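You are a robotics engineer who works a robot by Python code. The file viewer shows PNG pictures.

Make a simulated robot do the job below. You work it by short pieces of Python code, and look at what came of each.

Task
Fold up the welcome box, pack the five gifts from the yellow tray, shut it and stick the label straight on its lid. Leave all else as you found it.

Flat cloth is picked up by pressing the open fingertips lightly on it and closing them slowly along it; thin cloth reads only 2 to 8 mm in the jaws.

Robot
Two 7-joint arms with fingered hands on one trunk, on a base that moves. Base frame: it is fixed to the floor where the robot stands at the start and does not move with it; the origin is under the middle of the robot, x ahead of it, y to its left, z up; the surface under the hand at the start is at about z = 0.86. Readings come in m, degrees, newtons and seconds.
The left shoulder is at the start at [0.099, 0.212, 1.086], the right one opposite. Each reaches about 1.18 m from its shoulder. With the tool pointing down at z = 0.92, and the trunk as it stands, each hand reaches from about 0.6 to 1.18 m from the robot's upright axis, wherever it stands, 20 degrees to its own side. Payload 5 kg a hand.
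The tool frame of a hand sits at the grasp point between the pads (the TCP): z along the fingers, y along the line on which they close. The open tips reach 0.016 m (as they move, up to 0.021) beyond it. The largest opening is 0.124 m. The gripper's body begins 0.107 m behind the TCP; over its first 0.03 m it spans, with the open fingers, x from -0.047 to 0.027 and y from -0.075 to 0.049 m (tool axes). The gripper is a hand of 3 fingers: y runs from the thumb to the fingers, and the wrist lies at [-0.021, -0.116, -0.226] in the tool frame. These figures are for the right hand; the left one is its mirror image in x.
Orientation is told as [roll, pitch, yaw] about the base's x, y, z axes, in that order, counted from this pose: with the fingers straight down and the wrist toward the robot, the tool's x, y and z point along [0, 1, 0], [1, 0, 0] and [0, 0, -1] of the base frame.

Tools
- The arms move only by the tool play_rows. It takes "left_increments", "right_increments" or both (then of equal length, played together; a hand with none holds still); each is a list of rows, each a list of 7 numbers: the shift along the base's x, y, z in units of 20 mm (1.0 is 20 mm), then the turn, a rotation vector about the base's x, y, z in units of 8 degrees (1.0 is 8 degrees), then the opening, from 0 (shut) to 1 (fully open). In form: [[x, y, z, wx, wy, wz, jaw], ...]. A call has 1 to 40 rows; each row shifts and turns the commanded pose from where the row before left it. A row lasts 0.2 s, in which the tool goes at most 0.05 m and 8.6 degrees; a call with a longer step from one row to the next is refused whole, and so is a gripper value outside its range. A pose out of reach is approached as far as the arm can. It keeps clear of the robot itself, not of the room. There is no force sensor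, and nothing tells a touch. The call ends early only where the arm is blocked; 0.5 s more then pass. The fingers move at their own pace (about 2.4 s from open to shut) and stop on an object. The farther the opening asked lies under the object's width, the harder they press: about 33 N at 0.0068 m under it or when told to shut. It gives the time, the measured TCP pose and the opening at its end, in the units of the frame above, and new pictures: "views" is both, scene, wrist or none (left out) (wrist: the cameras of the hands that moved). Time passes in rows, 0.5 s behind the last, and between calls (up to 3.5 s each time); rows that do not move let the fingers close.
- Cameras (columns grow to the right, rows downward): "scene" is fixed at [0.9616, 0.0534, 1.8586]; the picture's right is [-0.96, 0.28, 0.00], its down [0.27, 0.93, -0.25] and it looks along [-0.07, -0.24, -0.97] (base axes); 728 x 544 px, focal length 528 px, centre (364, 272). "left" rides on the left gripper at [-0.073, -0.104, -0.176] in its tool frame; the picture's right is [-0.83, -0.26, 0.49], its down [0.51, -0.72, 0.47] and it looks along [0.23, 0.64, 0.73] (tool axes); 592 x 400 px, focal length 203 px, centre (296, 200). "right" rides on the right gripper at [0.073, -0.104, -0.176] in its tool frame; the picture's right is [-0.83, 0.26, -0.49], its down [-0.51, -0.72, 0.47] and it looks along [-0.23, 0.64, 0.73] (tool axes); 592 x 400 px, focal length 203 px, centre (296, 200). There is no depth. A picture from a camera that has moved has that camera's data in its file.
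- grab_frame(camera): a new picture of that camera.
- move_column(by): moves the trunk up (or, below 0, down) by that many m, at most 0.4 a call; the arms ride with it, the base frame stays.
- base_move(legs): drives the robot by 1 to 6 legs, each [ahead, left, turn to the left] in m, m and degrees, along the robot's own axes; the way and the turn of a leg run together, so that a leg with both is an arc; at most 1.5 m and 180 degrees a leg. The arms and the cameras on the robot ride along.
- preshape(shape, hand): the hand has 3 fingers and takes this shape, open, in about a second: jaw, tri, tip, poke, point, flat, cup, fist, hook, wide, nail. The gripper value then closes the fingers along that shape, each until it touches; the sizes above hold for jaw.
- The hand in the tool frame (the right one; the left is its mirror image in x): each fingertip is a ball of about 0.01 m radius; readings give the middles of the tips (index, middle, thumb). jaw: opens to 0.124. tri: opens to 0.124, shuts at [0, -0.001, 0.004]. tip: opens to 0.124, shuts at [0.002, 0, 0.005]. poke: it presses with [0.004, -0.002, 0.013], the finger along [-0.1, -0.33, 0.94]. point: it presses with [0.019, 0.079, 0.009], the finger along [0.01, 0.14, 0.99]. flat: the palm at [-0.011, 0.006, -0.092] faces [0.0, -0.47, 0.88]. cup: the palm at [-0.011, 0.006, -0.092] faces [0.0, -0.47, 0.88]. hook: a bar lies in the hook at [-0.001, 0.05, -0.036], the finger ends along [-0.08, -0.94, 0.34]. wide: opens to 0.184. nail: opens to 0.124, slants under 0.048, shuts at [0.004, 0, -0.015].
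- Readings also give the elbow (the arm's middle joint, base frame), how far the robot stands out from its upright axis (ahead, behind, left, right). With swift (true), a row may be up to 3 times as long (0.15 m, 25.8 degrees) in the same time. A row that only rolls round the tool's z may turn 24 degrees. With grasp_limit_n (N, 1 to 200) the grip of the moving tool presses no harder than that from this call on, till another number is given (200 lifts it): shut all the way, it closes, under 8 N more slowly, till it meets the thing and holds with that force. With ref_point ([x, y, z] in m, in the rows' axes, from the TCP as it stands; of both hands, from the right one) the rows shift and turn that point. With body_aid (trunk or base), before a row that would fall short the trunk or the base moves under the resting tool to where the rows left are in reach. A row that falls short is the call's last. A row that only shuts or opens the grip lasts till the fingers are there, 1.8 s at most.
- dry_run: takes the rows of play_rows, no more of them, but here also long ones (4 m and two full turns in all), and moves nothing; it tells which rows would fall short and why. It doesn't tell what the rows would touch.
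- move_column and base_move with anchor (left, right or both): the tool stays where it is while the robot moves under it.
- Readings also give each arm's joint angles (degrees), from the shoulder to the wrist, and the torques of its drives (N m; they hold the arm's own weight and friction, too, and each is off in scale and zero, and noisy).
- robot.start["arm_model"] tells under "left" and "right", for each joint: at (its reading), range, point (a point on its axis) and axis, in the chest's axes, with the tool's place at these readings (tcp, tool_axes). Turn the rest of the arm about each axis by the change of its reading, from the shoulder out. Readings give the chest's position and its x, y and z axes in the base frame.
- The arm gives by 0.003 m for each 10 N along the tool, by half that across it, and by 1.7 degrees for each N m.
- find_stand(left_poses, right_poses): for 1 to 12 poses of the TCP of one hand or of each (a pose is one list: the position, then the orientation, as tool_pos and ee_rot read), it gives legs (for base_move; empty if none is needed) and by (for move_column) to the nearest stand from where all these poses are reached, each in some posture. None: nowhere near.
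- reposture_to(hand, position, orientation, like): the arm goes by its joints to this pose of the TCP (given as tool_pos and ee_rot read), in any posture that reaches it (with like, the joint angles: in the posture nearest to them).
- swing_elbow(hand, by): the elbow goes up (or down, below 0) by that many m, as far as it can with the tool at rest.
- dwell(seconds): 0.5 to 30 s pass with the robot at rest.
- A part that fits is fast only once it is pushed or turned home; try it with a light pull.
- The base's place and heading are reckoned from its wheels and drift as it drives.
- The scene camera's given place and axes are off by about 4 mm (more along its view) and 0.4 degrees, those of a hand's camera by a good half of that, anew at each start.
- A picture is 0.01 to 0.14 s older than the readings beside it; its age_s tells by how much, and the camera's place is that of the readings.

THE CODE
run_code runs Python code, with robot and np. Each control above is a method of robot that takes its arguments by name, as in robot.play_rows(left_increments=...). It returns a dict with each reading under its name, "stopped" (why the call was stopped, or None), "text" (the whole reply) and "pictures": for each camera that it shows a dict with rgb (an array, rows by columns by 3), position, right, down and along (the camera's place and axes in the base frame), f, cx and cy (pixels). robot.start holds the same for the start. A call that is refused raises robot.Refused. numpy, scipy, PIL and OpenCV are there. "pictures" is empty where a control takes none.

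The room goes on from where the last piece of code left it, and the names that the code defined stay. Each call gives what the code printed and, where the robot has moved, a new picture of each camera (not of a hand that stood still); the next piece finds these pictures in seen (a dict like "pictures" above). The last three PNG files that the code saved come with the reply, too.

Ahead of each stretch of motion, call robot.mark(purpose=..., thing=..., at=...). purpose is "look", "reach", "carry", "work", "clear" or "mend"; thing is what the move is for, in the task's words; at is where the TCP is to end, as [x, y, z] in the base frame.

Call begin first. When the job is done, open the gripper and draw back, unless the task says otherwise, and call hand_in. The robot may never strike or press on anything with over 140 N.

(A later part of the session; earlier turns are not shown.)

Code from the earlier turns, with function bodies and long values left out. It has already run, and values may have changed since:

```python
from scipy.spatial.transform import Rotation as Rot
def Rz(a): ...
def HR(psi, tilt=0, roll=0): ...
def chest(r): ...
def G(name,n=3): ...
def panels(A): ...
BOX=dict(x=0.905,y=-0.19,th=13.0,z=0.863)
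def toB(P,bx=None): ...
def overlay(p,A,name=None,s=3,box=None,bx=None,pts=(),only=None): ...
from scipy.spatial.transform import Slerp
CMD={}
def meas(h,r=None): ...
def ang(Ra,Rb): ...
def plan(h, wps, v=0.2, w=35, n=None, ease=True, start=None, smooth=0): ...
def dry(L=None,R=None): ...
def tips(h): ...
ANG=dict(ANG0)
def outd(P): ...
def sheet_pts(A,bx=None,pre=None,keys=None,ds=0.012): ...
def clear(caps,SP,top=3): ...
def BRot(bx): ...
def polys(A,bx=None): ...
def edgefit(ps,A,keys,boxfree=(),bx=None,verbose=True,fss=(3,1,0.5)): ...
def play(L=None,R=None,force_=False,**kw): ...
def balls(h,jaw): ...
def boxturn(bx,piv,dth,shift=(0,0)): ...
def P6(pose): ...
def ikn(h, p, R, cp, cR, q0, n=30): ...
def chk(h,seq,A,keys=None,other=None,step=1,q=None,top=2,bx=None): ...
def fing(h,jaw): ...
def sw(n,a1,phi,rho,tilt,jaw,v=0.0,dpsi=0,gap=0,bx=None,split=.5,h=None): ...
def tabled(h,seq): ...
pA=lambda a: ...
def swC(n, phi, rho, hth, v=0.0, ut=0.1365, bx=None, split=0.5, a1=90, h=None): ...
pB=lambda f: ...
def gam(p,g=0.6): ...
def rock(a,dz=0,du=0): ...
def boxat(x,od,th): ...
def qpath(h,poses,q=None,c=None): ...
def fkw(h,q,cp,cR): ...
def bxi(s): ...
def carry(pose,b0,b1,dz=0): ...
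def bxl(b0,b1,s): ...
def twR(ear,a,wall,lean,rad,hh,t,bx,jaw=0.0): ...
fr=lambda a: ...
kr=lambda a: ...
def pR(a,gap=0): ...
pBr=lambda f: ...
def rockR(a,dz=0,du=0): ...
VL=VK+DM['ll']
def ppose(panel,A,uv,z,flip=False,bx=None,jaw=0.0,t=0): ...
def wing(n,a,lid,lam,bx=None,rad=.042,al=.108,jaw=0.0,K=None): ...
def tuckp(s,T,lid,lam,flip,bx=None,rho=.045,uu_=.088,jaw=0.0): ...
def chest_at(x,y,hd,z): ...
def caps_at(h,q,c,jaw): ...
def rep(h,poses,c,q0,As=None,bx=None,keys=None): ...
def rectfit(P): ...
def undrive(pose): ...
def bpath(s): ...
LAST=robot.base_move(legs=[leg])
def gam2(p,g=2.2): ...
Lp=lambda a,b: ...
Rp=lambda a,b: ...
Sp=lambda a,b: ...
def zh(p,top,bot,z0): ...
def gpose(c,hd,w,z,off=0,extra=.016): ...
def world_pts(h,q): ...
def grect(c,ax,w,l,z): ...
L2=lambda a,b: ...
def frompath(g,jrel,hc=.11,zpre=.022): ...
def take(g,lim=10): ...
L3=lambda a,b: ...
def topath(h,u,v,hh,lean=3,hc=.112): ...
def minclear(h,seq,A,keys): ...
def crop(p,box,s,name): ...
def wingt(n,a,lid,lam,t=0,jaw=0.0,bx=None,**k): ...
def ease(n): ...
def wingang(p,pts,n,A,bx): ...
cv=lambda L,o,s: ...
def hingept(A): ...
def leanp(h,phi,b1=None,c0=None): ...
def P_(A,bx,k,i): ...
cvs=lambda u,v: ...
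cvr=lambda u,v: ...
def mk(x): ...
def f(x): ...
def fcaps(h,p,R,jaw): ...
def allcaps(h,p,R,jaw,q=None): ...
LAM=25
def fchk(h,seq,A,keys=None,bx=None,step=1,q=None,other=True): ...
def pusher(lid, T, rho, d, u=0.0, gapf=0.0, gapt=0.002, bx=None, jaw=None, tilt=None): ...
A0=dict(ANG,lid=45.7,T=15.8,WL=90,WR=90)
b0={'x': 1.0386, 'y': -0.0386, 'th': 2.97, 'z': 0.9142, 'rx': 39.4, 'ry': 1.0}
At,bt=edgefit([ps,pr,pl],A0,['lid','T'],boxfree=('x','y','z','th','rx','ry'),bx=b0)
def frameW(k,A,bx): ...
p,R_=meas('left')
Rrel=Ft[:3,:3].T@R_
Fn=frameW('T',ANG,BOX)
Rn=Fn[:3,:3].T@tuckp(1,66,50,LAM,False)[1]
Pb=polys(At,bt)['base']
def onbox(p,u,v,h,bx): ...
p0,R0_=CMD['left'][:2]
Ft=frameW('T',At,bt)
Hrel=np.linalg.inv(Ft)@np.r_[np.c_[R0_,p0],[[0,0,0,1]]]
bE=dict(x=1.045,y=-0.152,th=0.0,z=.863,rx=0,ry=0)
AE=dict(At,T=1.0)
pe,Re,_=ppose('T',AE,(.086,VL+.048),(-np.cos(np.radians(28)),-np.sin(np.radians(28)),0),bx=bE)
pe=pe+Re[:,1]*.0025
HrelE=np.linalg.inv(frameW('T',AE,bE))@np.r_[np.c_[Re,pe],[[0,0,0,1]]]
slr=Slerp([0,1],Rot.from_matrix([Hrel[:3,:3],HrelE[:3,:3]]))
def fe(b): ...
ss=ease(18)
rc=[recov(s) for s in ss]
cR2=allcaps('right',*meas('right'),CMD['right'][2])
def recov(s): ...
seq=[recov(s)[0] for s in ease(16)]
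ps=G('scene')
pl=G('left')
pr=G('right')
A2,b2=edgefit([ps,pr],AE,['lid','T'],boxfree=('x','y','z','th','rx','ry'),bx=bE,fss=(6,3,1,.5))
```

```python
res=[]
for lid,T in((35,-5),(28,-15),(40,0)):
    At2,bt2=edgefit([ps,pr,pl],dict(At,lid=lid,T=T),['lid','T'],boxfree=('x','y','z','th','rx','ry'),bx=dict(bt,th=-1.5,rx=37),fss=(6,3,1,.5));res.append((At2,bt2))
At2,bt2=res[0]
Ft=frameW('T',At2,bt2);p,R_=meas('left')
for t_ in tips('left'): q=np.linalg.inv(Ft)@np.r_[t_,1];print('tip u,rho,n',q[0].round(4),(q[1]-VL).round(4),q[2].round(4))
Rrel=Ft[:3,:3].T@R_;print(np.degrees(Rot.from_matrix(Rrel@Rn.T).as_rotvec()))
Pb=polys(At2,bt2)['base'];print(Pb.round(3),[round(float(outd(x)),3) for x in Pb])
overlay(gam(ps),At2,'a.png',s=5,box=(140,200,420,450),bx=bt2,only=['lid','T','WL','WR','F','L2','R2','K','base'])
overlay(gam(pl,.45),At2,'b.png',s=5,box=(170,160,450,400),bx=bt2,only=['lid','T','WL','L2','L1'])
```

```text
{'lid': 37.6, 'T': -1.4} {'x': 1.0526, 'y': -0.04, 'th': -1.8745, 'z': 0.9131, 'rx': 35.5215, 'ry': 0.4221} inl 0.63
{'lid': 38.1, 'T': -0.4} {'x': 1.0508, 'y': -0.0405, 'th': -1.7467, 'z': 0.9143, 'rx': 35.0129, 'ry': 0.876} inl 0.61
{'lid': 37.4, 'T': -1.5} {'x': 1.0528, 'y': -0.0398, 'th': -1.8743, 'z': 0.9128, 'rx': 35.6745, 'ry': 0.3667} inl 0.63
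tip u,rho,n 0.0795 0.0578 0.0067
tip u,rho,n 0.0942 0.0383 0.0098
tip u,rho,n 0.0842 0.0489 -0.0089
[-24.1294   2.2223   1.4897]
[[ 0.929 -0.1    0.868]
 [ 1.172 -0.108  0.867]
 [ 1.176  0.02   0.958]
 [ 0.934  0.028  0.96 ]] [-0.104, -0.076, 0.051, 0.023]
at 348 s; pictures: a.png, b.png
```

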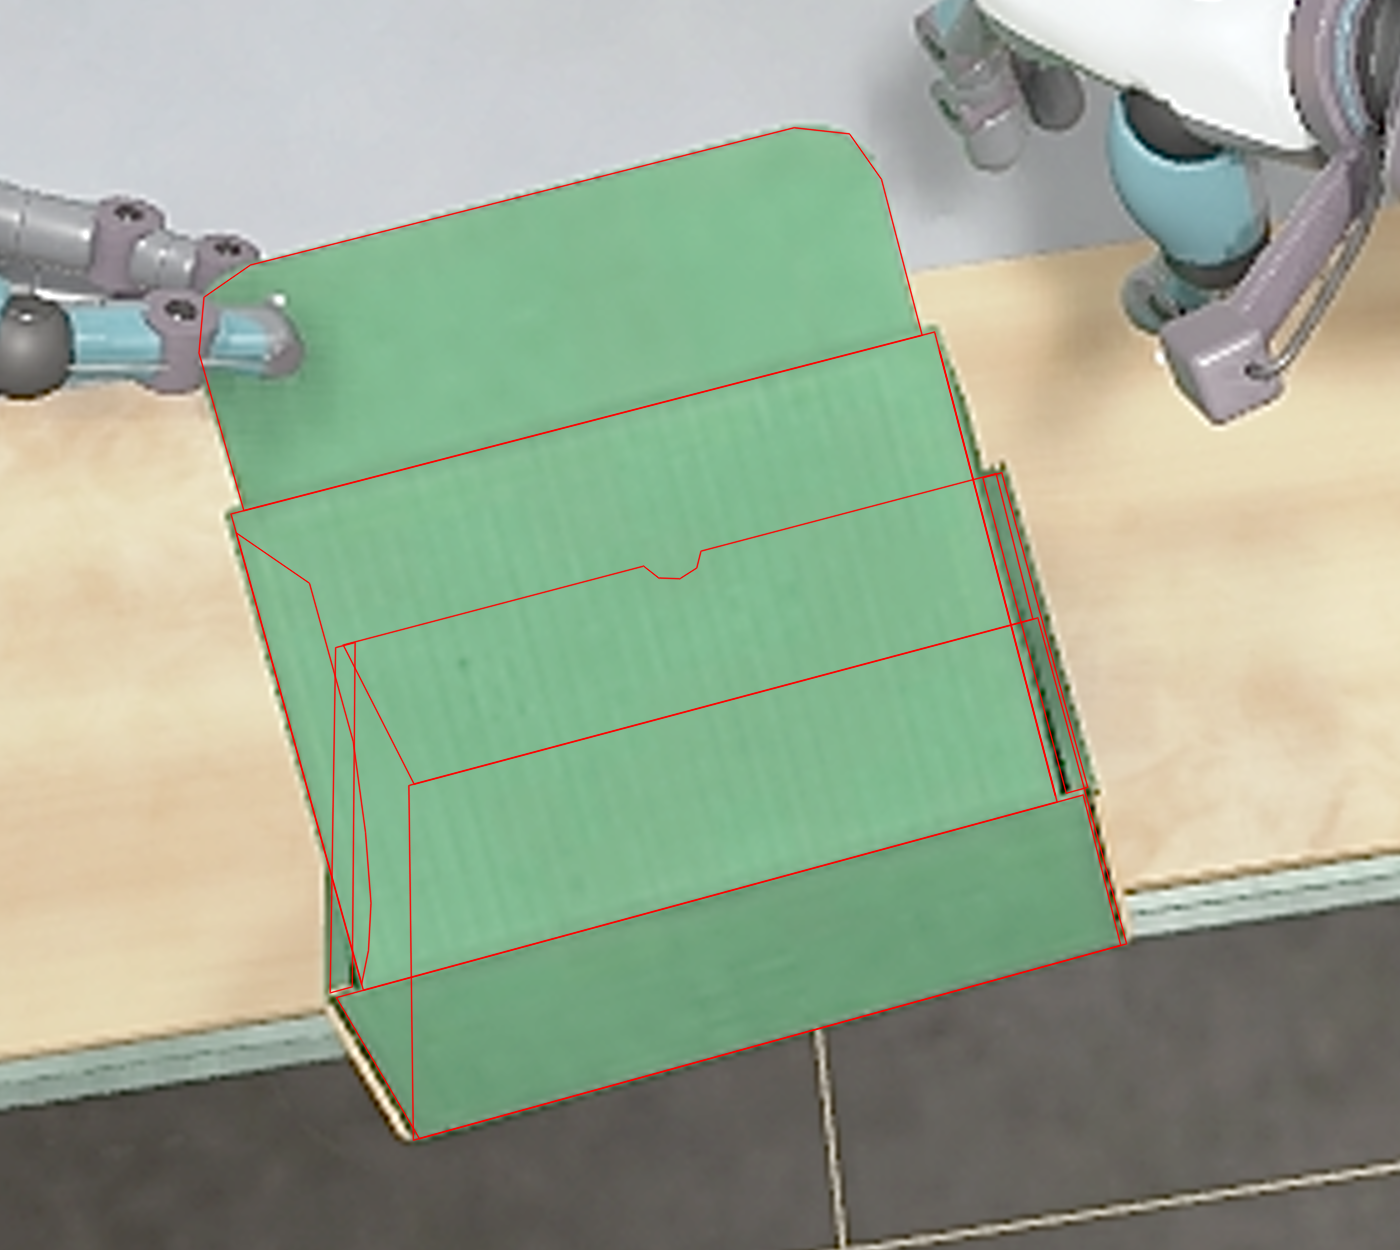

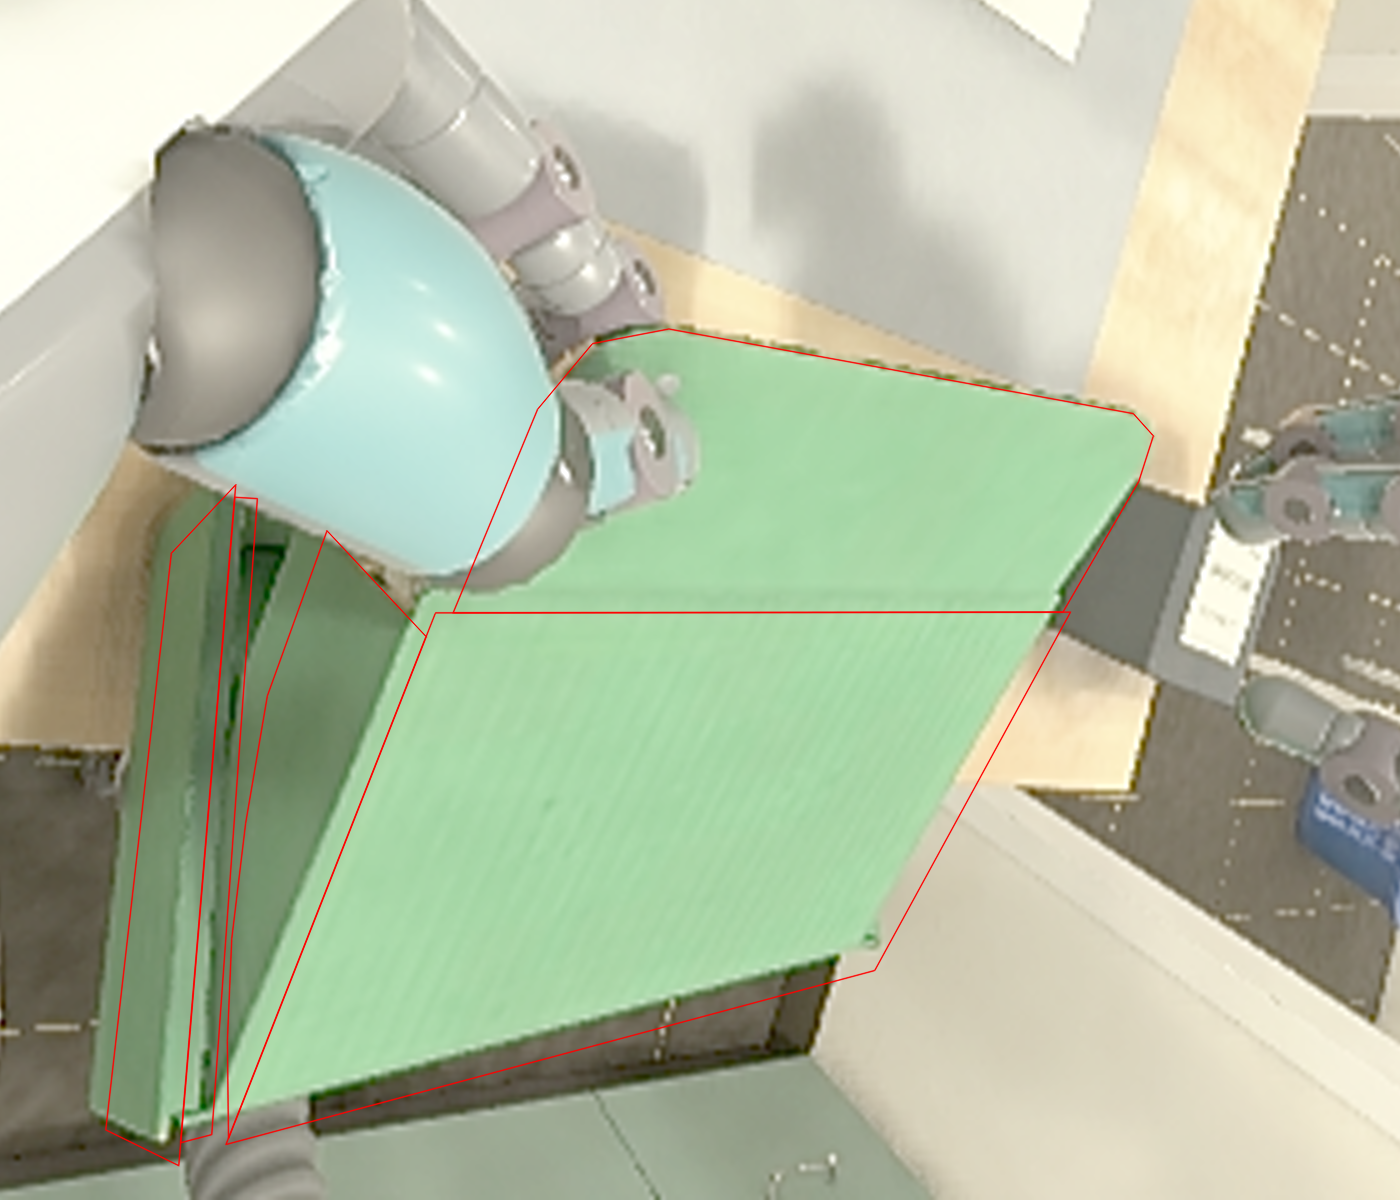

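```python
At2,bt2=edgefit([ps,pr],dict(At,lid=36,T=-3),['lid','T'],boxfree=('x','y','z','th','rx'),bx=dict(bt,th=-1.5,rx=36,ry=0,x=1.05),fss=(3,1,.5))
print(fe(bt2))
def BW(P,bx): return np.array([bx['x'],bx['y'],bx['z']])+BRot(bx)@np.array(P,float)
JB=.85
def backstop(bx,uc=.03,h=.052,phi=22,gap=0.0,jaw=JB,vw=.0805):
    best=None
    for psi in np.arange(0,10,.25):
        Rl=HR(psi,0,-phi);bl=balls('right',jaw);vs=[(Rl@c_)[1]-r_ for c_,r_ in bl];e=abs(min(vs[:2])-vs[2])
        if best is None or e<best[0]: best=(e,Rl,min(vs),bl)
    _,Rl,vm,bl=best;mid=(Rl@bl[1][0]+Rl@bl[2][0])/2
    return [BW((uc-mid[0],vw+gap-vm,h-mid[2]),bx),BRot(bx)@Rl,jaw]
bE=dict(x=1.051,y=-0.153,th=-1.5,z=.863,rx=0,ry=0)
pT=np.linalg.inv(frameW('T',At2,bt2))@np.r_[CMD['left'][0],1];print(pT[:3]-[0,VL,0])
def state(s):
    b=dict(th=bt2['th']*(1-s)+bE['th']*s,rx=bt2['rx']*(1-s),ry=0);e=fe(bt2)*(1-s)+fe(bE)*s
    o=e-BRot(b)@np.array([0,-.0785,0]);b.update(x=o[0],y=o[1],z=o[2]);A=dict(At2,lid=At2['lid']*(1-s)+44*s,T=At2['T']*(1-s)+4*s)
    return A,b
c=chest(LAST)
for s in np.linspace(0,1,6):
    A,b=state(s);print(round(s,1),(frameW('T',A,b)@pT)[:3].round(3),backstop(b)[0].round(3))
pre=backstop(bt2,gap=.02)
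rep('right',[pre]+[backstop(state(s)[1]) for s in np.linspace(0,1,5)],c,LAST['right_joint angles'])
c2=CMD['right'];sr=Slerp([0,1],Rot.from_matrix([c2[1],pre[1]]));print(ang(c2[1],pre[1]),c2[0],pre[0])
wp=[(np.array([.89,-.12,1.105]),sr(.45).as_matrix(),.55),(np.array([.96,-.03,1.085]),sr(.95).as_matrix(),JB),(pre[0]+[-.02,.0,.03],pre[1],JB),pre]
app=plan('right',wp,v=.17,w=38,smooth=1)
cp,cR=c;q=np.array(LAST['right_joint angles'],float);SP=sheet_pts(At2,keys=['lid','T','K','R2','L2'],ds=.006)
def SPW(A,bx,keys,ds=.006):
    S0=sheet_pts(A,bx=dict(x=0,y=0,z=0,th=0),keys=keys,ds=ds);return {k:X@BRot(bx).T+[bx['x'],bx['y'],bx['z']] for k,X in S0.items()}
SP=SPW(At2,bt2,['lid','T','K','R2','L2'])
for i,(p,R_,j) in enumerate(app):
    q,e=ikn('right',p,R_,cp,cR,q);print(i,p.round(3),q.round().astype(int),round(e,3),clear(allcaps('right',p,R_,j,q),SP,2))
print(dry(None,app).split('\n')[0])
```

```text
{'lid': 36.3, 'T': -1.8} {'x': 1.0536, 'y': -0.0391, 'th': -1.9301, 'z': 0.9113, 'rx': 36.197, 'ry': 0.0} inl 0.82
[ 1.0514 -0.1024  0.8649]
[0.087  0.0513 0.003 ]
0.0 [ 1.135 -0.221  1.082] [1.085 0.009 1.013]
0.2 [ 1.135 -0.221  1.088] [1.085 0.001 0.997]
0.4 [ 1.135 -0.221  1.092] [ 1.084 -0.009  0.979]
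0.6 [ 1.136 -0.221  1.092] [ 1.084 -0.021  0.96 ]
0.8 [ 1.136 -0.222  1.09 ] [ 1.084 -0.036  0.938]
1.0 [ 1.136 -0.223  1.085] [ 1.083 -0.054  0.916]
   r [87, 54, -99, 131, 99, -45, -19] 0.0  low 0.18 eas 0.37
   r [86, 54, -99, 128, 101, -45, -21] 0.0  low 0.167 eas 0.35
   r [86, 54, -101, 130, 87, -42, -17] 0.0  low 0.149 eas 0.37
   r [84, 54, -102, 132, 71, -40, -11] 0.0  low 0.129 eas 0.39
   r [79, 54, -101, 133, 55, -39, -7] 0.0  low 0.105 eas 0.4
   r [74, 54, -100, 132, 39, -40, -3] 0.0  low 0.076 eas 0.4
73.18335094848254 [ 0.8829 -0.1786  1.108 ] [1.0853 0.0253 1.0249]
0 [ 0.884 -0.174  1.108] [ 98  75 -96 127  73 -52  44] 0.0 [(0.031, 'i0', 'T'), (0.049, 'm0', 'T')]
1 [ 0.885 -0.165  1.107] [ 98  76 -96 126  78 -50  36] 0.0 [(0.029, 'i0', 'T'), (0.043, 'i0', 'lid')]
2 [ 0.886 -0.152  1.107] [ 97  77 -96 126  85 -49  24] 0.0 [(0.028, 'i0', 'T'), (0.033, 'i0', 'lid')]
3 [ 0.888 -0.139  1.106] [ 97  77 -95 125  92 -48  13] 0.0 [(0.028, 'i0', 'lid'), (0.029, 'i0', 'T')]
4 [ 0.891 -0.125  1.105] [ 96  77 -95 125  98 -48   2] 0.0 [(0.026, 'm0', 'lid'), (0.028, 'm0', 'T')]
5 [ 0.9   -0.108  1.102] [ 95  77 -95 125 103 -49  -7] 0.0 [(0.022, 'm0', 'lid'), (0.025, 'm0', 'T')]
6 [ 0.913 -0.09   1.098] [ 94  76 -94 125 107 -50 -15] 0.0 [(0.024, 'm0', 'lid'), (0.036, 'i0', 'lid')]
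7 [ 0.927 -0.072  1.094] [ 93  74 -94 126 111 -51 -22] 0.0 [(0.028, 'm0', 'lid'), (0.04, 'i0', 'lid')]
8 [ 0.942 -0.053  1.09 ] [ 92  72 -94 126 113 -53 -28] 0.0 [(0.032, 'm0', 'lid'), (0.045, 'i0', 'lid')]
9 [ 0.959 -0.036  1.085] [ 91  70 -94 127 115 -55 -33] 0.0 [(0.036, 'm0', 'lid'), (0.049, 'i0', 'lid')]
10 [ 0.982 -0.019  1.079] [ 90  67 -94 128 114 -53 -32] 0.0 [(0.036, 'm0', 'lid'), (0.04, 't0', 'K')]
11 [ 1.01  -0.004  1.071] [ 90  65 -95 130 111 -51 -29] 0.0 [(0.033, 't0', 'K'), (0.033, 't0', 'lid')]
12 [1.039 0.011 1.062] [ 90  61 -96 131 107 -49 -24] 0.0 [(0.033, 'm0', 'K'), (0.033, 'm0', 'lid')]
13 [1.063 0.022 1.05 ] [ 89  58 -97 132 104 -47 -21] 0.0 [(0.033, 'm0', 'K'), (0.033, 'm0', 'lid')]
14 [1.078 0.025 1.035] [ 88  56 -98 131 101 -45 -19] 0.0 [(0.027, 't0', 'K'), (0.028, 'm0', 'K')]
15 [1.085 0.025 1.025] [ 87  54 -99 131  99 -45 -19] 0.0 [(0.022, 'm0', 'K'), (0.022, 't0', 'K')]
every row is in reach
at 348 s; pictures: scene
```

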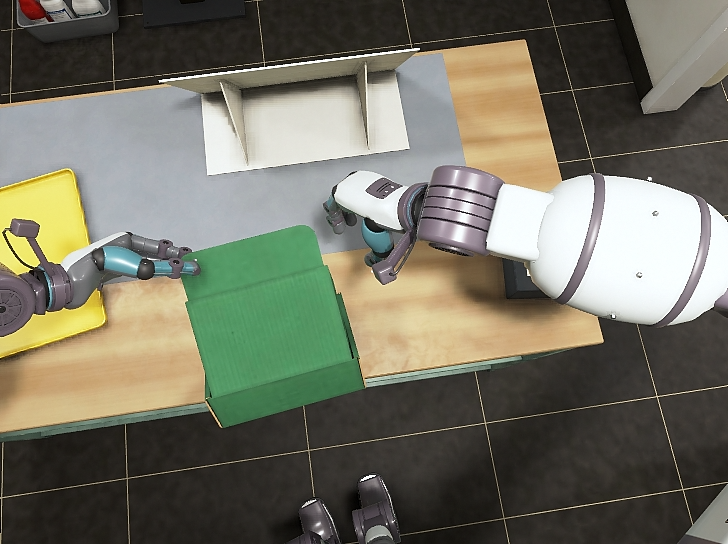

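```python
HB=.046
pre=backstop(bt2,gap=.015,h=HB)
wp=[(np.array([.885,-.12,1.108]),sr(.45).as_matrix(),.55),(np.array([.96,-.028,1.088]),sr(.95).as_matrix(),JB),(pre[0]+[-.02,.003,.03],pre[1],JB),pre,backstop(bt2,gap=.002,h=HB)+[.06]]
app=plan('right',wp,v=.17,w=38,smooth=1)
RL=CMD['left'][1].copy();dL=CMD['left'][0]-(frameW('T',*state(0))@pT)[:3]
def both(ss):
    return [[(frameW('T',*state(s))@pT)[:3]+dL,RL,0.0] for s in ss],[backstop(state(s)[1],h=HB) for s in ss]
sL,sR=both(ease(8)*.5)
robot.mark(purpose='mend',thing='push the tipped welcome box flat onto the table',at=both([1])[1][0][0].tolist())
r=play([list(CMD['left'])]*len(app)+sL,app+sR)
ps=G('scene');pl=G('left');pr=G('right');A,b=state(.5)
A2,b2=edgefit([ps],A,['lid','T'],boxfree=('x','y','th','rx'),bx=b,fss=(3,1,.5));print(A['lid'],A['T'],b)
overlay(gam(ps),A,'a.png',s=5,box=(140,200,420,450),bx=b,only=['lid','T','WL','WR','F','L2','R2','K','base'])
overlay(gam(pr),A,'c.png',s=3,bx=b,only=['lid','T','K'])
```

```text
left B [ 0.0902 -0.0726  0.2312] err mm [1.9 1.  1.9] deg 0.4 w 0.0001 q [ 82  49 -85 104 106 -47  83] el [1.66 0.1  1.28]
right B [0.0337 0.134  0.1019] err mm [-0.4  0.5  0.8] deg 0.4 w 0.1048 q [  86   54 -105  132   71  -38  -10] el [0.54 0.03 1.3 ]
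{'lid': 41.5, 'T': 2.6} {'th': -2.0146, 'rx': 17.5851, 'ry': 0.0, 'x': 1.0554, 'y': -0.0921, 'z': 0.8883} inl 0.57
40.157733955583026 1.0942306183780044 {'th': -1.7150557722869118, 'rx': 18.098486718392092, 'ry': 0, 'x': np.float64(1.0524225212080909), 'y': np.float64(-0.09237221121288669), 'z': np.float64(0.8883494043975332)}
at 354 s; pictures: scene, right, left, a.png, c.png
```

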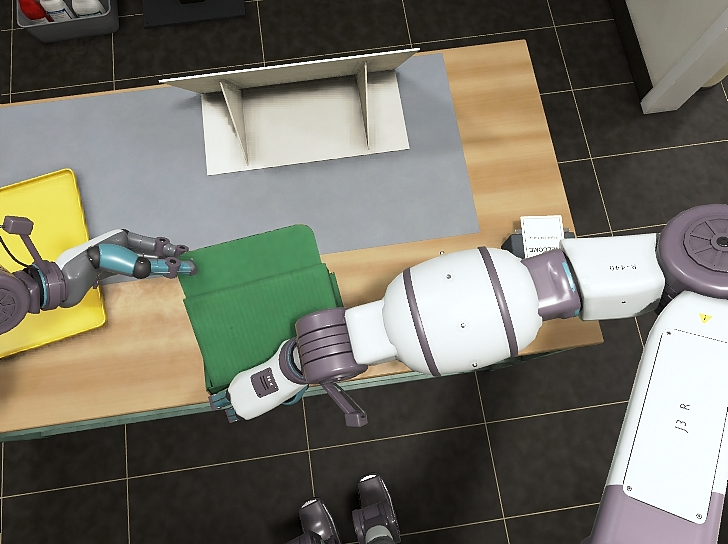

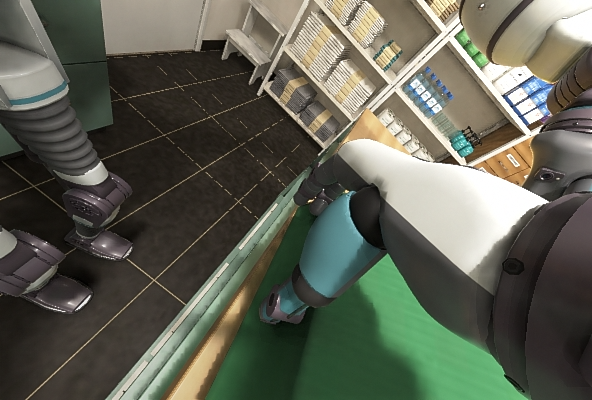

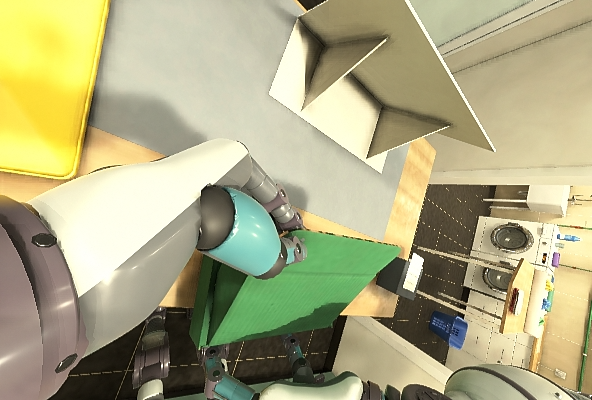

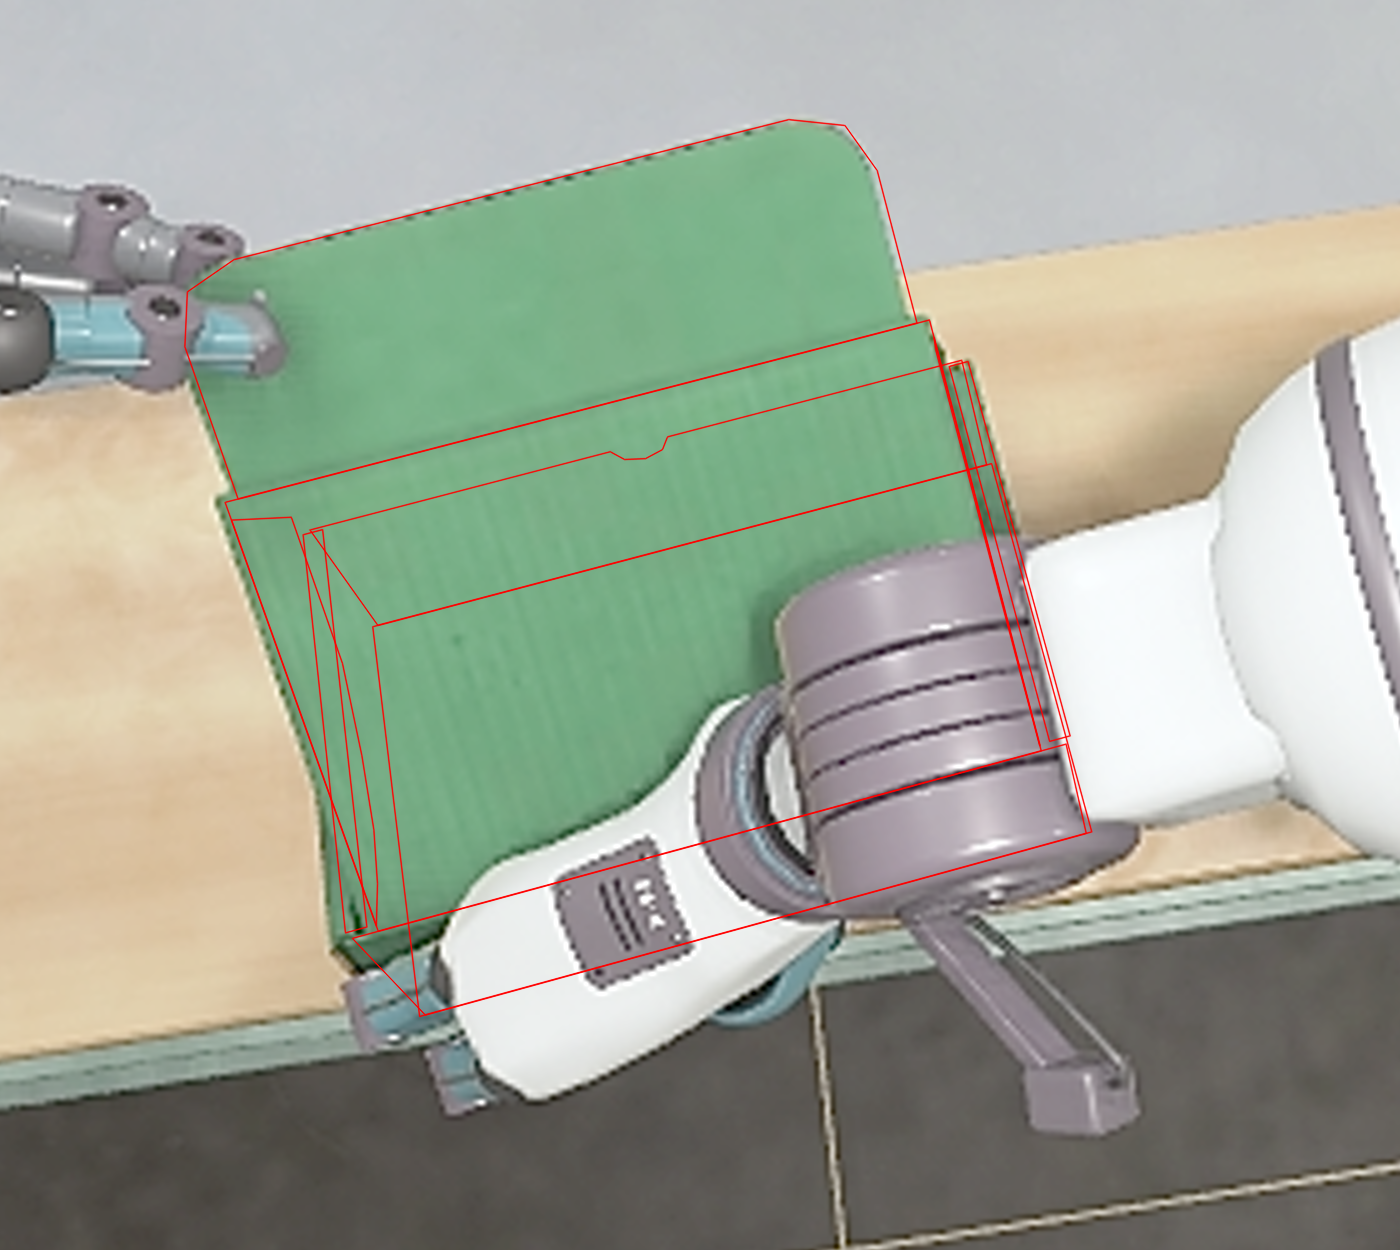

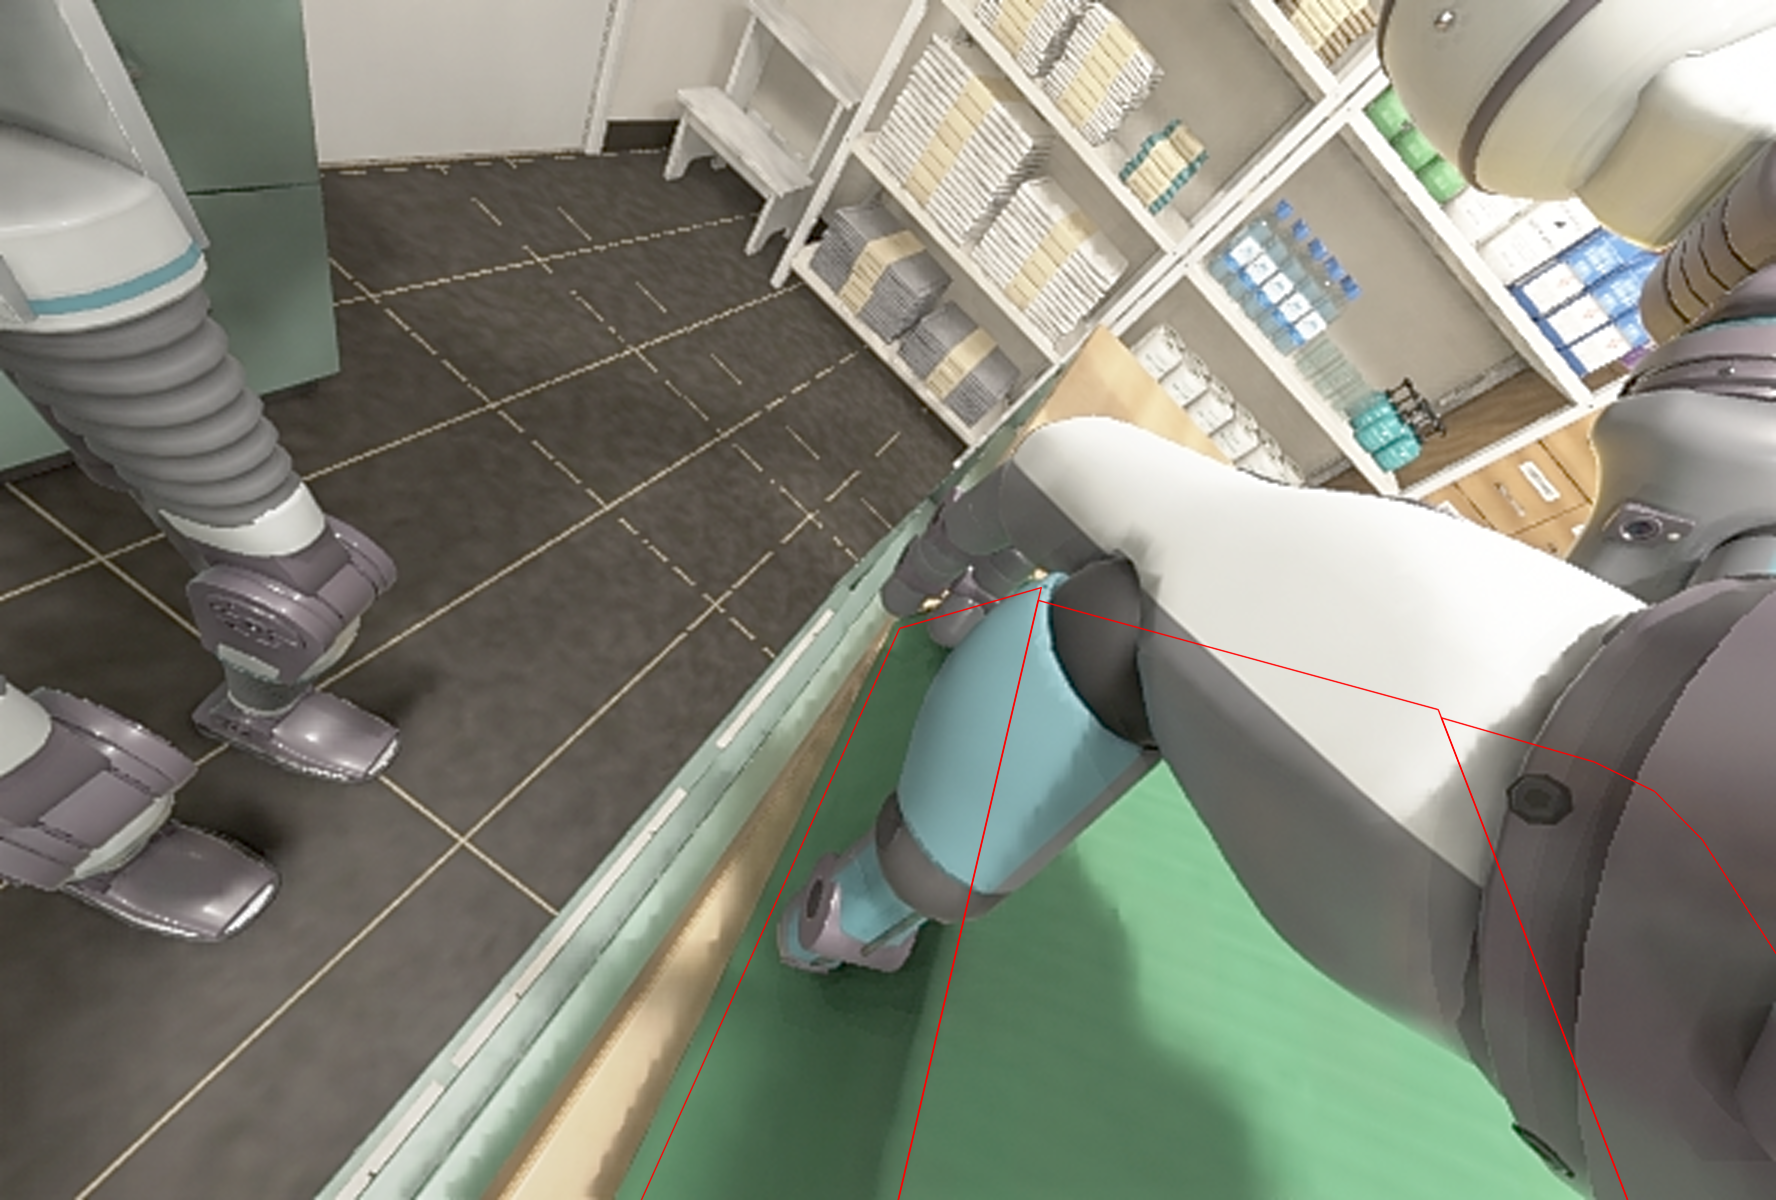

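```python
Ux=Rz(bE['th'])@np.array([1.,0,0])
def rotU(R_,a): return Rot.from_rotvec(Ux*np.radians(a)).as_matrix()@R_
AE,_=state(1.0);F0=frameW('T',AE,bE)
th_c=np.array(balls('left',0)[2][0]);pE=(F0@pT)[:3]+dL
tb=np.linalg.inv(F0)@np.r_[pE+RL@th_c,1];print('thumb ball in tuck frame',tb[:3]-[0,VL,0]);print('rel',np.degrees(Rot.from_matrix(F0[:3,:3].T@RL@Rn.T).as_rotvec()))
def thumbpose(lid,T,rot,rho,jaw,u=None,n=None,bx=None,R_=None):
    R_=rotU(RL,rot) if R_ is None else R_
    P=(frameW('T',dict(AE,lid=lid,T=T),bx or bE)@np.array([tb[0] if u is None else u,VL+rho,tb[2] if n is None else n,1]))[:3]
    return [P-R_@balls('left',jaw)[2][0],R_,jaw]
r0=tb[1]-VL
ST=[(44,4,0,0),(44.5,15,16,0),(45,25,30,0),(47,45,44,0),(49,60,47,0),(50,68,47,.15),(52,78,47,.3),(55,90,47,.38),(58,100,47,.38),(61,106,47,.38),(64,106,47,.38),(68,103,47,.38)]
q=np.array(LAST['left_joint angles'],float);cp,cR=chest(LAST)
for lid,T,rot,j in ST:
    lag=rot-(lid+T-48);rho=r0+.0115*np.radians(lag)*.8
    P=thumbpose(lid,T,rot,rho,j);q,e=ikn('left',P[0],P[1],cp,cR,q);A=dict(AE,lid=lid,T=T)
    cs=allcaps('left',*P,q);SP=SPW(A,bE,['lid','T','WL','F','L2','L1'],.003)
    print(lid,T,'lag',lag,'rho',round(rho,3),toB(P[0],bE).round(3),q.round().astype(int),clear(cs,SP,5))
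```

```text
thumb ball in tuck frame [ 0.0837  0.0496 -0.0074]
rel [-0.897   1.0365  1.8933]
44 4 lag 0 rho 0.05 [ 0.087 -0.068  0.222] [ 81  49 -85 104 106 -47  82] [(-0.004, 't0', 'T'), (0.003, 'i0', 'T'), (0.003, 'm0', 'T'), (0.013, 'thumb1', 'T'), (0.023, 'idx1', 'T')]
44.5 15 lag 4.5 rho 0.05 [ 0.087 -0.074  0.212] [ 81  44 -85  95 116 -58  83] [(-0.004, 't0', 'T'), (0.002, 'm0', 'T'), (0.003, 'i0', 'T'), (0.012, 'thumb1', 'T'), (0.024, 'idx1', 'T')]
45 25 lag 8 rho 0.051 [ 0.087 -0.079  0.202] [ 81  40 -85  87 124 -68  86] [(-0.005, 't0', 'T'), (0.001, 'm0', 'T'), (0.004, 'i0', 'T'), (0.012, 'thumb1', 'T'), (0.025, 'idx1', 'T')]
47 45 lag 0 rho 0.05 [ 0.087 -0.085  0.179] [ 79  36 -86  78 130 -77  89] [(-0.004, 't0', 'T'), (0.003, 'i0', 'T'), (0.003, 'm0', 'T'), (0.013, 'thumb1', 'T'), (0.023, 'idx1', 'T')]
49 60 lag -14 rho 0.047 [ 0.087 -0.085  0.161] [ 78  34 -87  75 132 -79  88] [(-0.004, 't0', 'T'), (0.0, 'i0', 'T'), (0.006, 'm0', 'T'), (0.015, 'thumb1', 'T'), (0.019, 'm0', 'WL')]
50 68 lag -23 rho 0.046 [ 0.087 -0.083  0.143] [ 77  34 -87  74 131 -78  87] [(-0.004, 't0', 'T'), (0.008, 'm0', 'WL'), (0.012, 'mid1', 'L1'), (0.013, 'mid1', 'L2'), (0.014, 'mid1', 'WL')]
52 78 lag -35 rho 0.044 [ 0.087 -0.08   0.122] [ 76  34 -88  73 131 -78  86] [(-0.009, 'm0', 'L1'), (-0.009, 'm0', 'L2'), (-0.008, 'mid1', 'L1'), (-0.006, 'm0', 'F'), (-0.005, 'mid1', 'F')]
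55 90 lag -50 rho 0.042 [ 0.087 -0.076  0.103] [ 75  33 -88  72 130 -77  85] [(-0.009, 'i0', 'F'), (-0.009, 'm0', 'L1'), (-0.008, 'mid1', 'L1'), (-0.004, 't0', 'T'), (-0.003, 'mid1', 'F')]
58 100 lag -63 rho 0.039 [ 0.087 -0.072  0.093] [ 74  33 -88  72 130 -77  84] [(-0.009, 'i0', 'F'), (-0.009, 'm0', 'L1'), (-0.007, 'mid1', 'L1'), (-0.004, 't0', 'T'), (-0.001, 'mid1', 'F')]
61 106 lag -72 rho 0.038 [ 0.087 -0.07   0.084] [ 74  33 -88  72 130 -76  83] [(-0.009, 'i0', 'F'), (-0.009, 'm0', 'L1'), (-0.007, 'mid1', 'L1'), (-0.004, 't0', 'T'), (-0.001, 'idx1', 'F')]
64 106 lag -75 rho 0.038 [ 0.087 -0.072  0.077] [ 73  33 -88  71 130 -76  83] [(-0.009, 'i0', 'F'), (-0.009, 'm0', 'L1'), (-0.007, 'mid1', 'L1'), (-0.004, 't0', 'T'), (-0.001, 'mid1', 'F')]
68 103 lag -76 rho 0.037 [ 0.087 -0.076  0.067] [ 73  32 -88  69 130 -77  82] [(-0.009, 'i0', 'F'), (-0.009, 'm0', 'L1'), (-0.008, 'mid1', 'L1'), (-0.004, 'mid1', 'F'), (-0.004, 't0', 'T')]
at 354 s; pictures: none, as the robot has not moved
```

```python
ST=[(44,4,0,0),(44,15,14,0),(44,25,26,0),(45,45,36,0),(46,60,38,0),(46,63,30,.12),(46.5,66,18,.26),(47,70,6,.36),(50,82,0,.38),(55,95,0,.38),(58,102,0,.38),(61,106,0,.38),(64,106,0,.38),(68,103,0,.38)]
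q=np.array(LAST['left_joint angles'],float)
for lid,T,rot,j in ST:
    lag=rot-(lid+T-48);rho=r0+.0115*np.radians(lag)*.6
    P=thumbpose(lid,T,rot,rho,j);q,e=ikn('left',P[0],P[1],cp,cR,q);A=dict(AE,lid=lid,T=T)
    cs=allcaps('left',*P,q);SP=SPW(A,bE,['lid','T','WL','F','L2','L1'],.003)
    tc=cs['t0'];cs['t0b']=(tc[0]*.5+tc[1]*.5,tc[1],.012)
    print(lid,T,'lag',lag,'rho',round(rho,3),toB(P[0],bE).round(3),q.round().astype(int),clear(cs,SP,5))
```

```text
44 4 lag 0 rho 0.05 [ 0.087 -0.068  0.222] [ 81  49 -85 104 106 -47  82] [(-0.004, 't0', 'T'), (0.003, 'i0', 'T'), (0.003, 'm0', 'T'), (0.003, 't0b', 'T'), (0.013, 'thumb1', 'T')]
44 15 lag 3 rho 0.05 [ 0.087 -0.073  0.213] [ 81  45 -85  96 115 -57  83] [(-0.004, 't0', 'T'), (0.002, 'm0', 'T'), (0.002, 't0b', 'T'), (0.003, 'i0', 'T'), (0.013, 'thumb1', 'T')]
44 25 lag 5 rho 0.05 [ 0.087 -0.077  0.205] [ 81  42 -85  90 122 -65  85] [(-0.004, 't0', 'T'), (0.002, 'm0', 'T'), (0.002, 't0b', 'T'), (0.003, 'i0', 'T'), (0.012, 'thumb1', 'T')]
45 45 lag -6 rho 0.049 [ 0.087 -0.081  0.185] [ 80  38 -86  83 127 -71  87] [(-0.004, 't0', 'T'), (0.002, 'i0', 'T'), (0.004, 'm0', 'T'), (0.004, 't0b', 'T'), (0.014, 'thumb1', 'T')]
46 60 lag -20 rho 0.047 [ 0.087 -0.081  0.17 ] [ 79  37 -86  81 127 -72  86] [(-0.004, 't0', 'T'), (-0.001, 'i0', 'T'), (0.006, 't0b', 'T'), (0.007, 'm0', 'T'), (0.016, 'thumb1', 'T')]
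46 63 lag -31 rho 0.046 [ 0.087 -0.083  0.161] [ 78  39 -86  84 123 -67  83] [(-0.004, 't0', 'T'), (0.007, 't0b', 'T'), (0.009, 'i0', 'T'), (0.017, 'thumb1', 'T'), (0.019, 'm0', 'WL')]
46.5 66 lag -46.5 rho 0.044 [ 0.087 -0.089  0.151] [ 77  41 -86  89 117 -58  79] [(-0.004, 't0', 'T'), (0.008, 't0b', 'T'), (0.018, 'i0', 'T'), (0.018, 'thumb1', 'T'), (0.025, 'm0', 'WL')]
47 70 lag -63 rho 0.042 [ 0.087 -0.095  0.146] [ 76  43 -85  93 110 -49  75] [(-0.005, 't0', 'T'), (0.007, 't0b', 'T'), (0.017, 'thumb1', 'T'), (0.025, 'i0', 'T'), (0.031, 'm0', 'F')]
50 82 lag -84 rho 0.039 [ 0.087 -0.097  0.133] [ 75  44 -85  94 106 -44  73] [(-0.004, 't0', 'T'), (0.006, 't0b', 'T'), (0.014, 'thumb1', 'T'), (0.022, 'thumb1', 'lid'), (0.026, 'i0', 'T')]
55 95 lag -102 rho 0.037 [ 0.087 -0.096  0.115] [ 73  44 -86  93 106 -43  72] [(-0.004, 't0', 'T'), (0.003, 't0b', 'T'), (0.01, 'thumb1', 'T'), (0.013, 'thumb1', 'lid'), (0.017, 't0', 'WL')]
58 102 lag -112 rho 0.036 [ 0.087 -0.095  0.105] [ 73  44 -86  93 106 -43  71] [(-0.005, 't0', 'T'), (0.002, 't0b', 'T'), (0.007, 'thumb1', 'T'), (0.009, 'thumb1', 'lid'), (0.011, 'thumb1', 'WL')]
61 106 lag -119 rho 0.035 [ 0.087 -0.095  0.097] [ 72  43 -86  92 106 -43  70] [(-0.004, 't0', 'T'), (0.0, 't0b', 'T'), (0.005, 'thumb1', 'T'), (0.006, 'thumb1', 'lid'), (0.008, 'thumb1', 'WL')]
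64 106 lag -122 rho 0.035 [ 0.087 -0.097  0.09 ] [ 71  43 -86  91 106 -42  69] [(-0.004, 't0', 'T'), (-0.0, 't0b', 'T'), (0.004, 'thumb1', 'T'), (0.004, 'thumb1', 'lid'), (0.007, 'thumb1', 'WL')]
68 103 lag -123 rho 0.035 [ 0.087 -0.1    0.08 ] [ 71  42 -86  90 107 -42  68] [(-0.004, 't0', 'T'), (-0.001, 't0b', 'T'), (0.004, 'thumb1', 'T'), (0.004, 'thumb1', 'lid'), (0.007, 'thumb1', 'WL')]
at 354 s; pictures: none, as the robot has not moved
```

```python
from scipy.interpolate import PchipInterpolator as PI
def stage(ST,ss,f):
    S=np.array(ST,float);x=np.linspace(0,1,len(S)) if f is None else np.array(f,float);I=PI(x,S);return I(ss)
def tpose(lid,T,rot,j,yaw=0,dr=0,bx=None):
    lag=rot-(lid+T-48);return thumbpose(lid,T,rot,r0+dr+.0115*np.radians(lag)*.6,j,R_=Rz(yaw)@rotU(RL,rot),bx=bx)
sL,sR=both(.5+ease(8)*.5)
r=play(sL,sR)
ps=G('scene');A2,b2=edgefit([ps],AE,['lid','T'],boxfree=('x','y','th','rx'),bx=bE,fss=(3,1,.5))
assert abs(b2['rx'])<5 and abs(b2['y']-bE['y'])<.01
sA=[tpose(*x) for x in stage([(44,4,0,0),(44,15,14,0),(44,25,26,0),(45,45,36,0)],ease(8),[0,.3,.55,1])]
robot.mark(purpose='work',thing="fold the lid's front tuck flap of the welcome box",at=sA[-1][0].tolist())
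r=play(sA)
ps=G('scene');pl=G('left');pr=G('right');A=dict(AE,lid=45,T=45)
A2,b2=edgefit([ps],A,['lid','T'],boxfree=('x','y','th'),bx=bE,fss=(3,1,.5))
A3,b3=edgefit([ps,pl],A,['lid','T'],boxfree=('x','y','th','rx'),bx=bE,fss=(3,1,.5))
overlay(gam(ps),A,'a.png',s=5,box=(140,200,420,450),bx=bE,only=['lid','T','WL','WR','F','L2','R2','K','base'])
overlay(gam(pl),A,'b.png',s=4,box=(150,80,470,400),bx=bE,only=['lid','T','WL','WR','F','L1','R2'])
overlay(gam(pr),A,'c.png',s=2,bx=bE,only=['lid','T','K'])
```

```text
left B [ 0.0913 -0.0763  0.2226] err mm [ 2.4 -0.3  1. ] deg 0.4 w 0.0001 q [ 81  49 -85 104 106 -47  82] el [1.66 0.1  1.27]
right B [0.032  0.0928 0.0477] err mm [-1.5  0.3  0.7] deg 0.5 w 0.1051 q [  76   53 -103  131   36  -38    0] el [0.54 0.05 1.25]
{'lid': 42.4, 'T': 20.1} {'x': 1.0534, 'y': -0.1527, 'th': -1.6925, 'z': 0.863, 'rx': -0.9338, 'ry': 0.0} inl 0.82
left B [ 0.093  -0.0903  0.19  ] err mm [ 4.2 -1.   5.1] deg 0.1 w 0.0001 q [ 80  38 -86  83 127 -72  86] el [1.6  0.04 1.25]
{'lid': 44.1, 'T': 29.1} {'x': 1.0527, 'y': -0.1532, 'th': -1.0067, 'z': 0.863, 'rx': 0.0, 'ry': 0.0} inl 0.73
{'lid': 51.6, 'T': 22.3} {'x': 1.0528, 'y': -0.1538, 'th': -0.9398, 'z': 0.863, 'rx': -3.0451, 'ry': 0.0} inl 0.6
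at 358 s; pictures: scene, right, left, a.png, b.png, c.png
```

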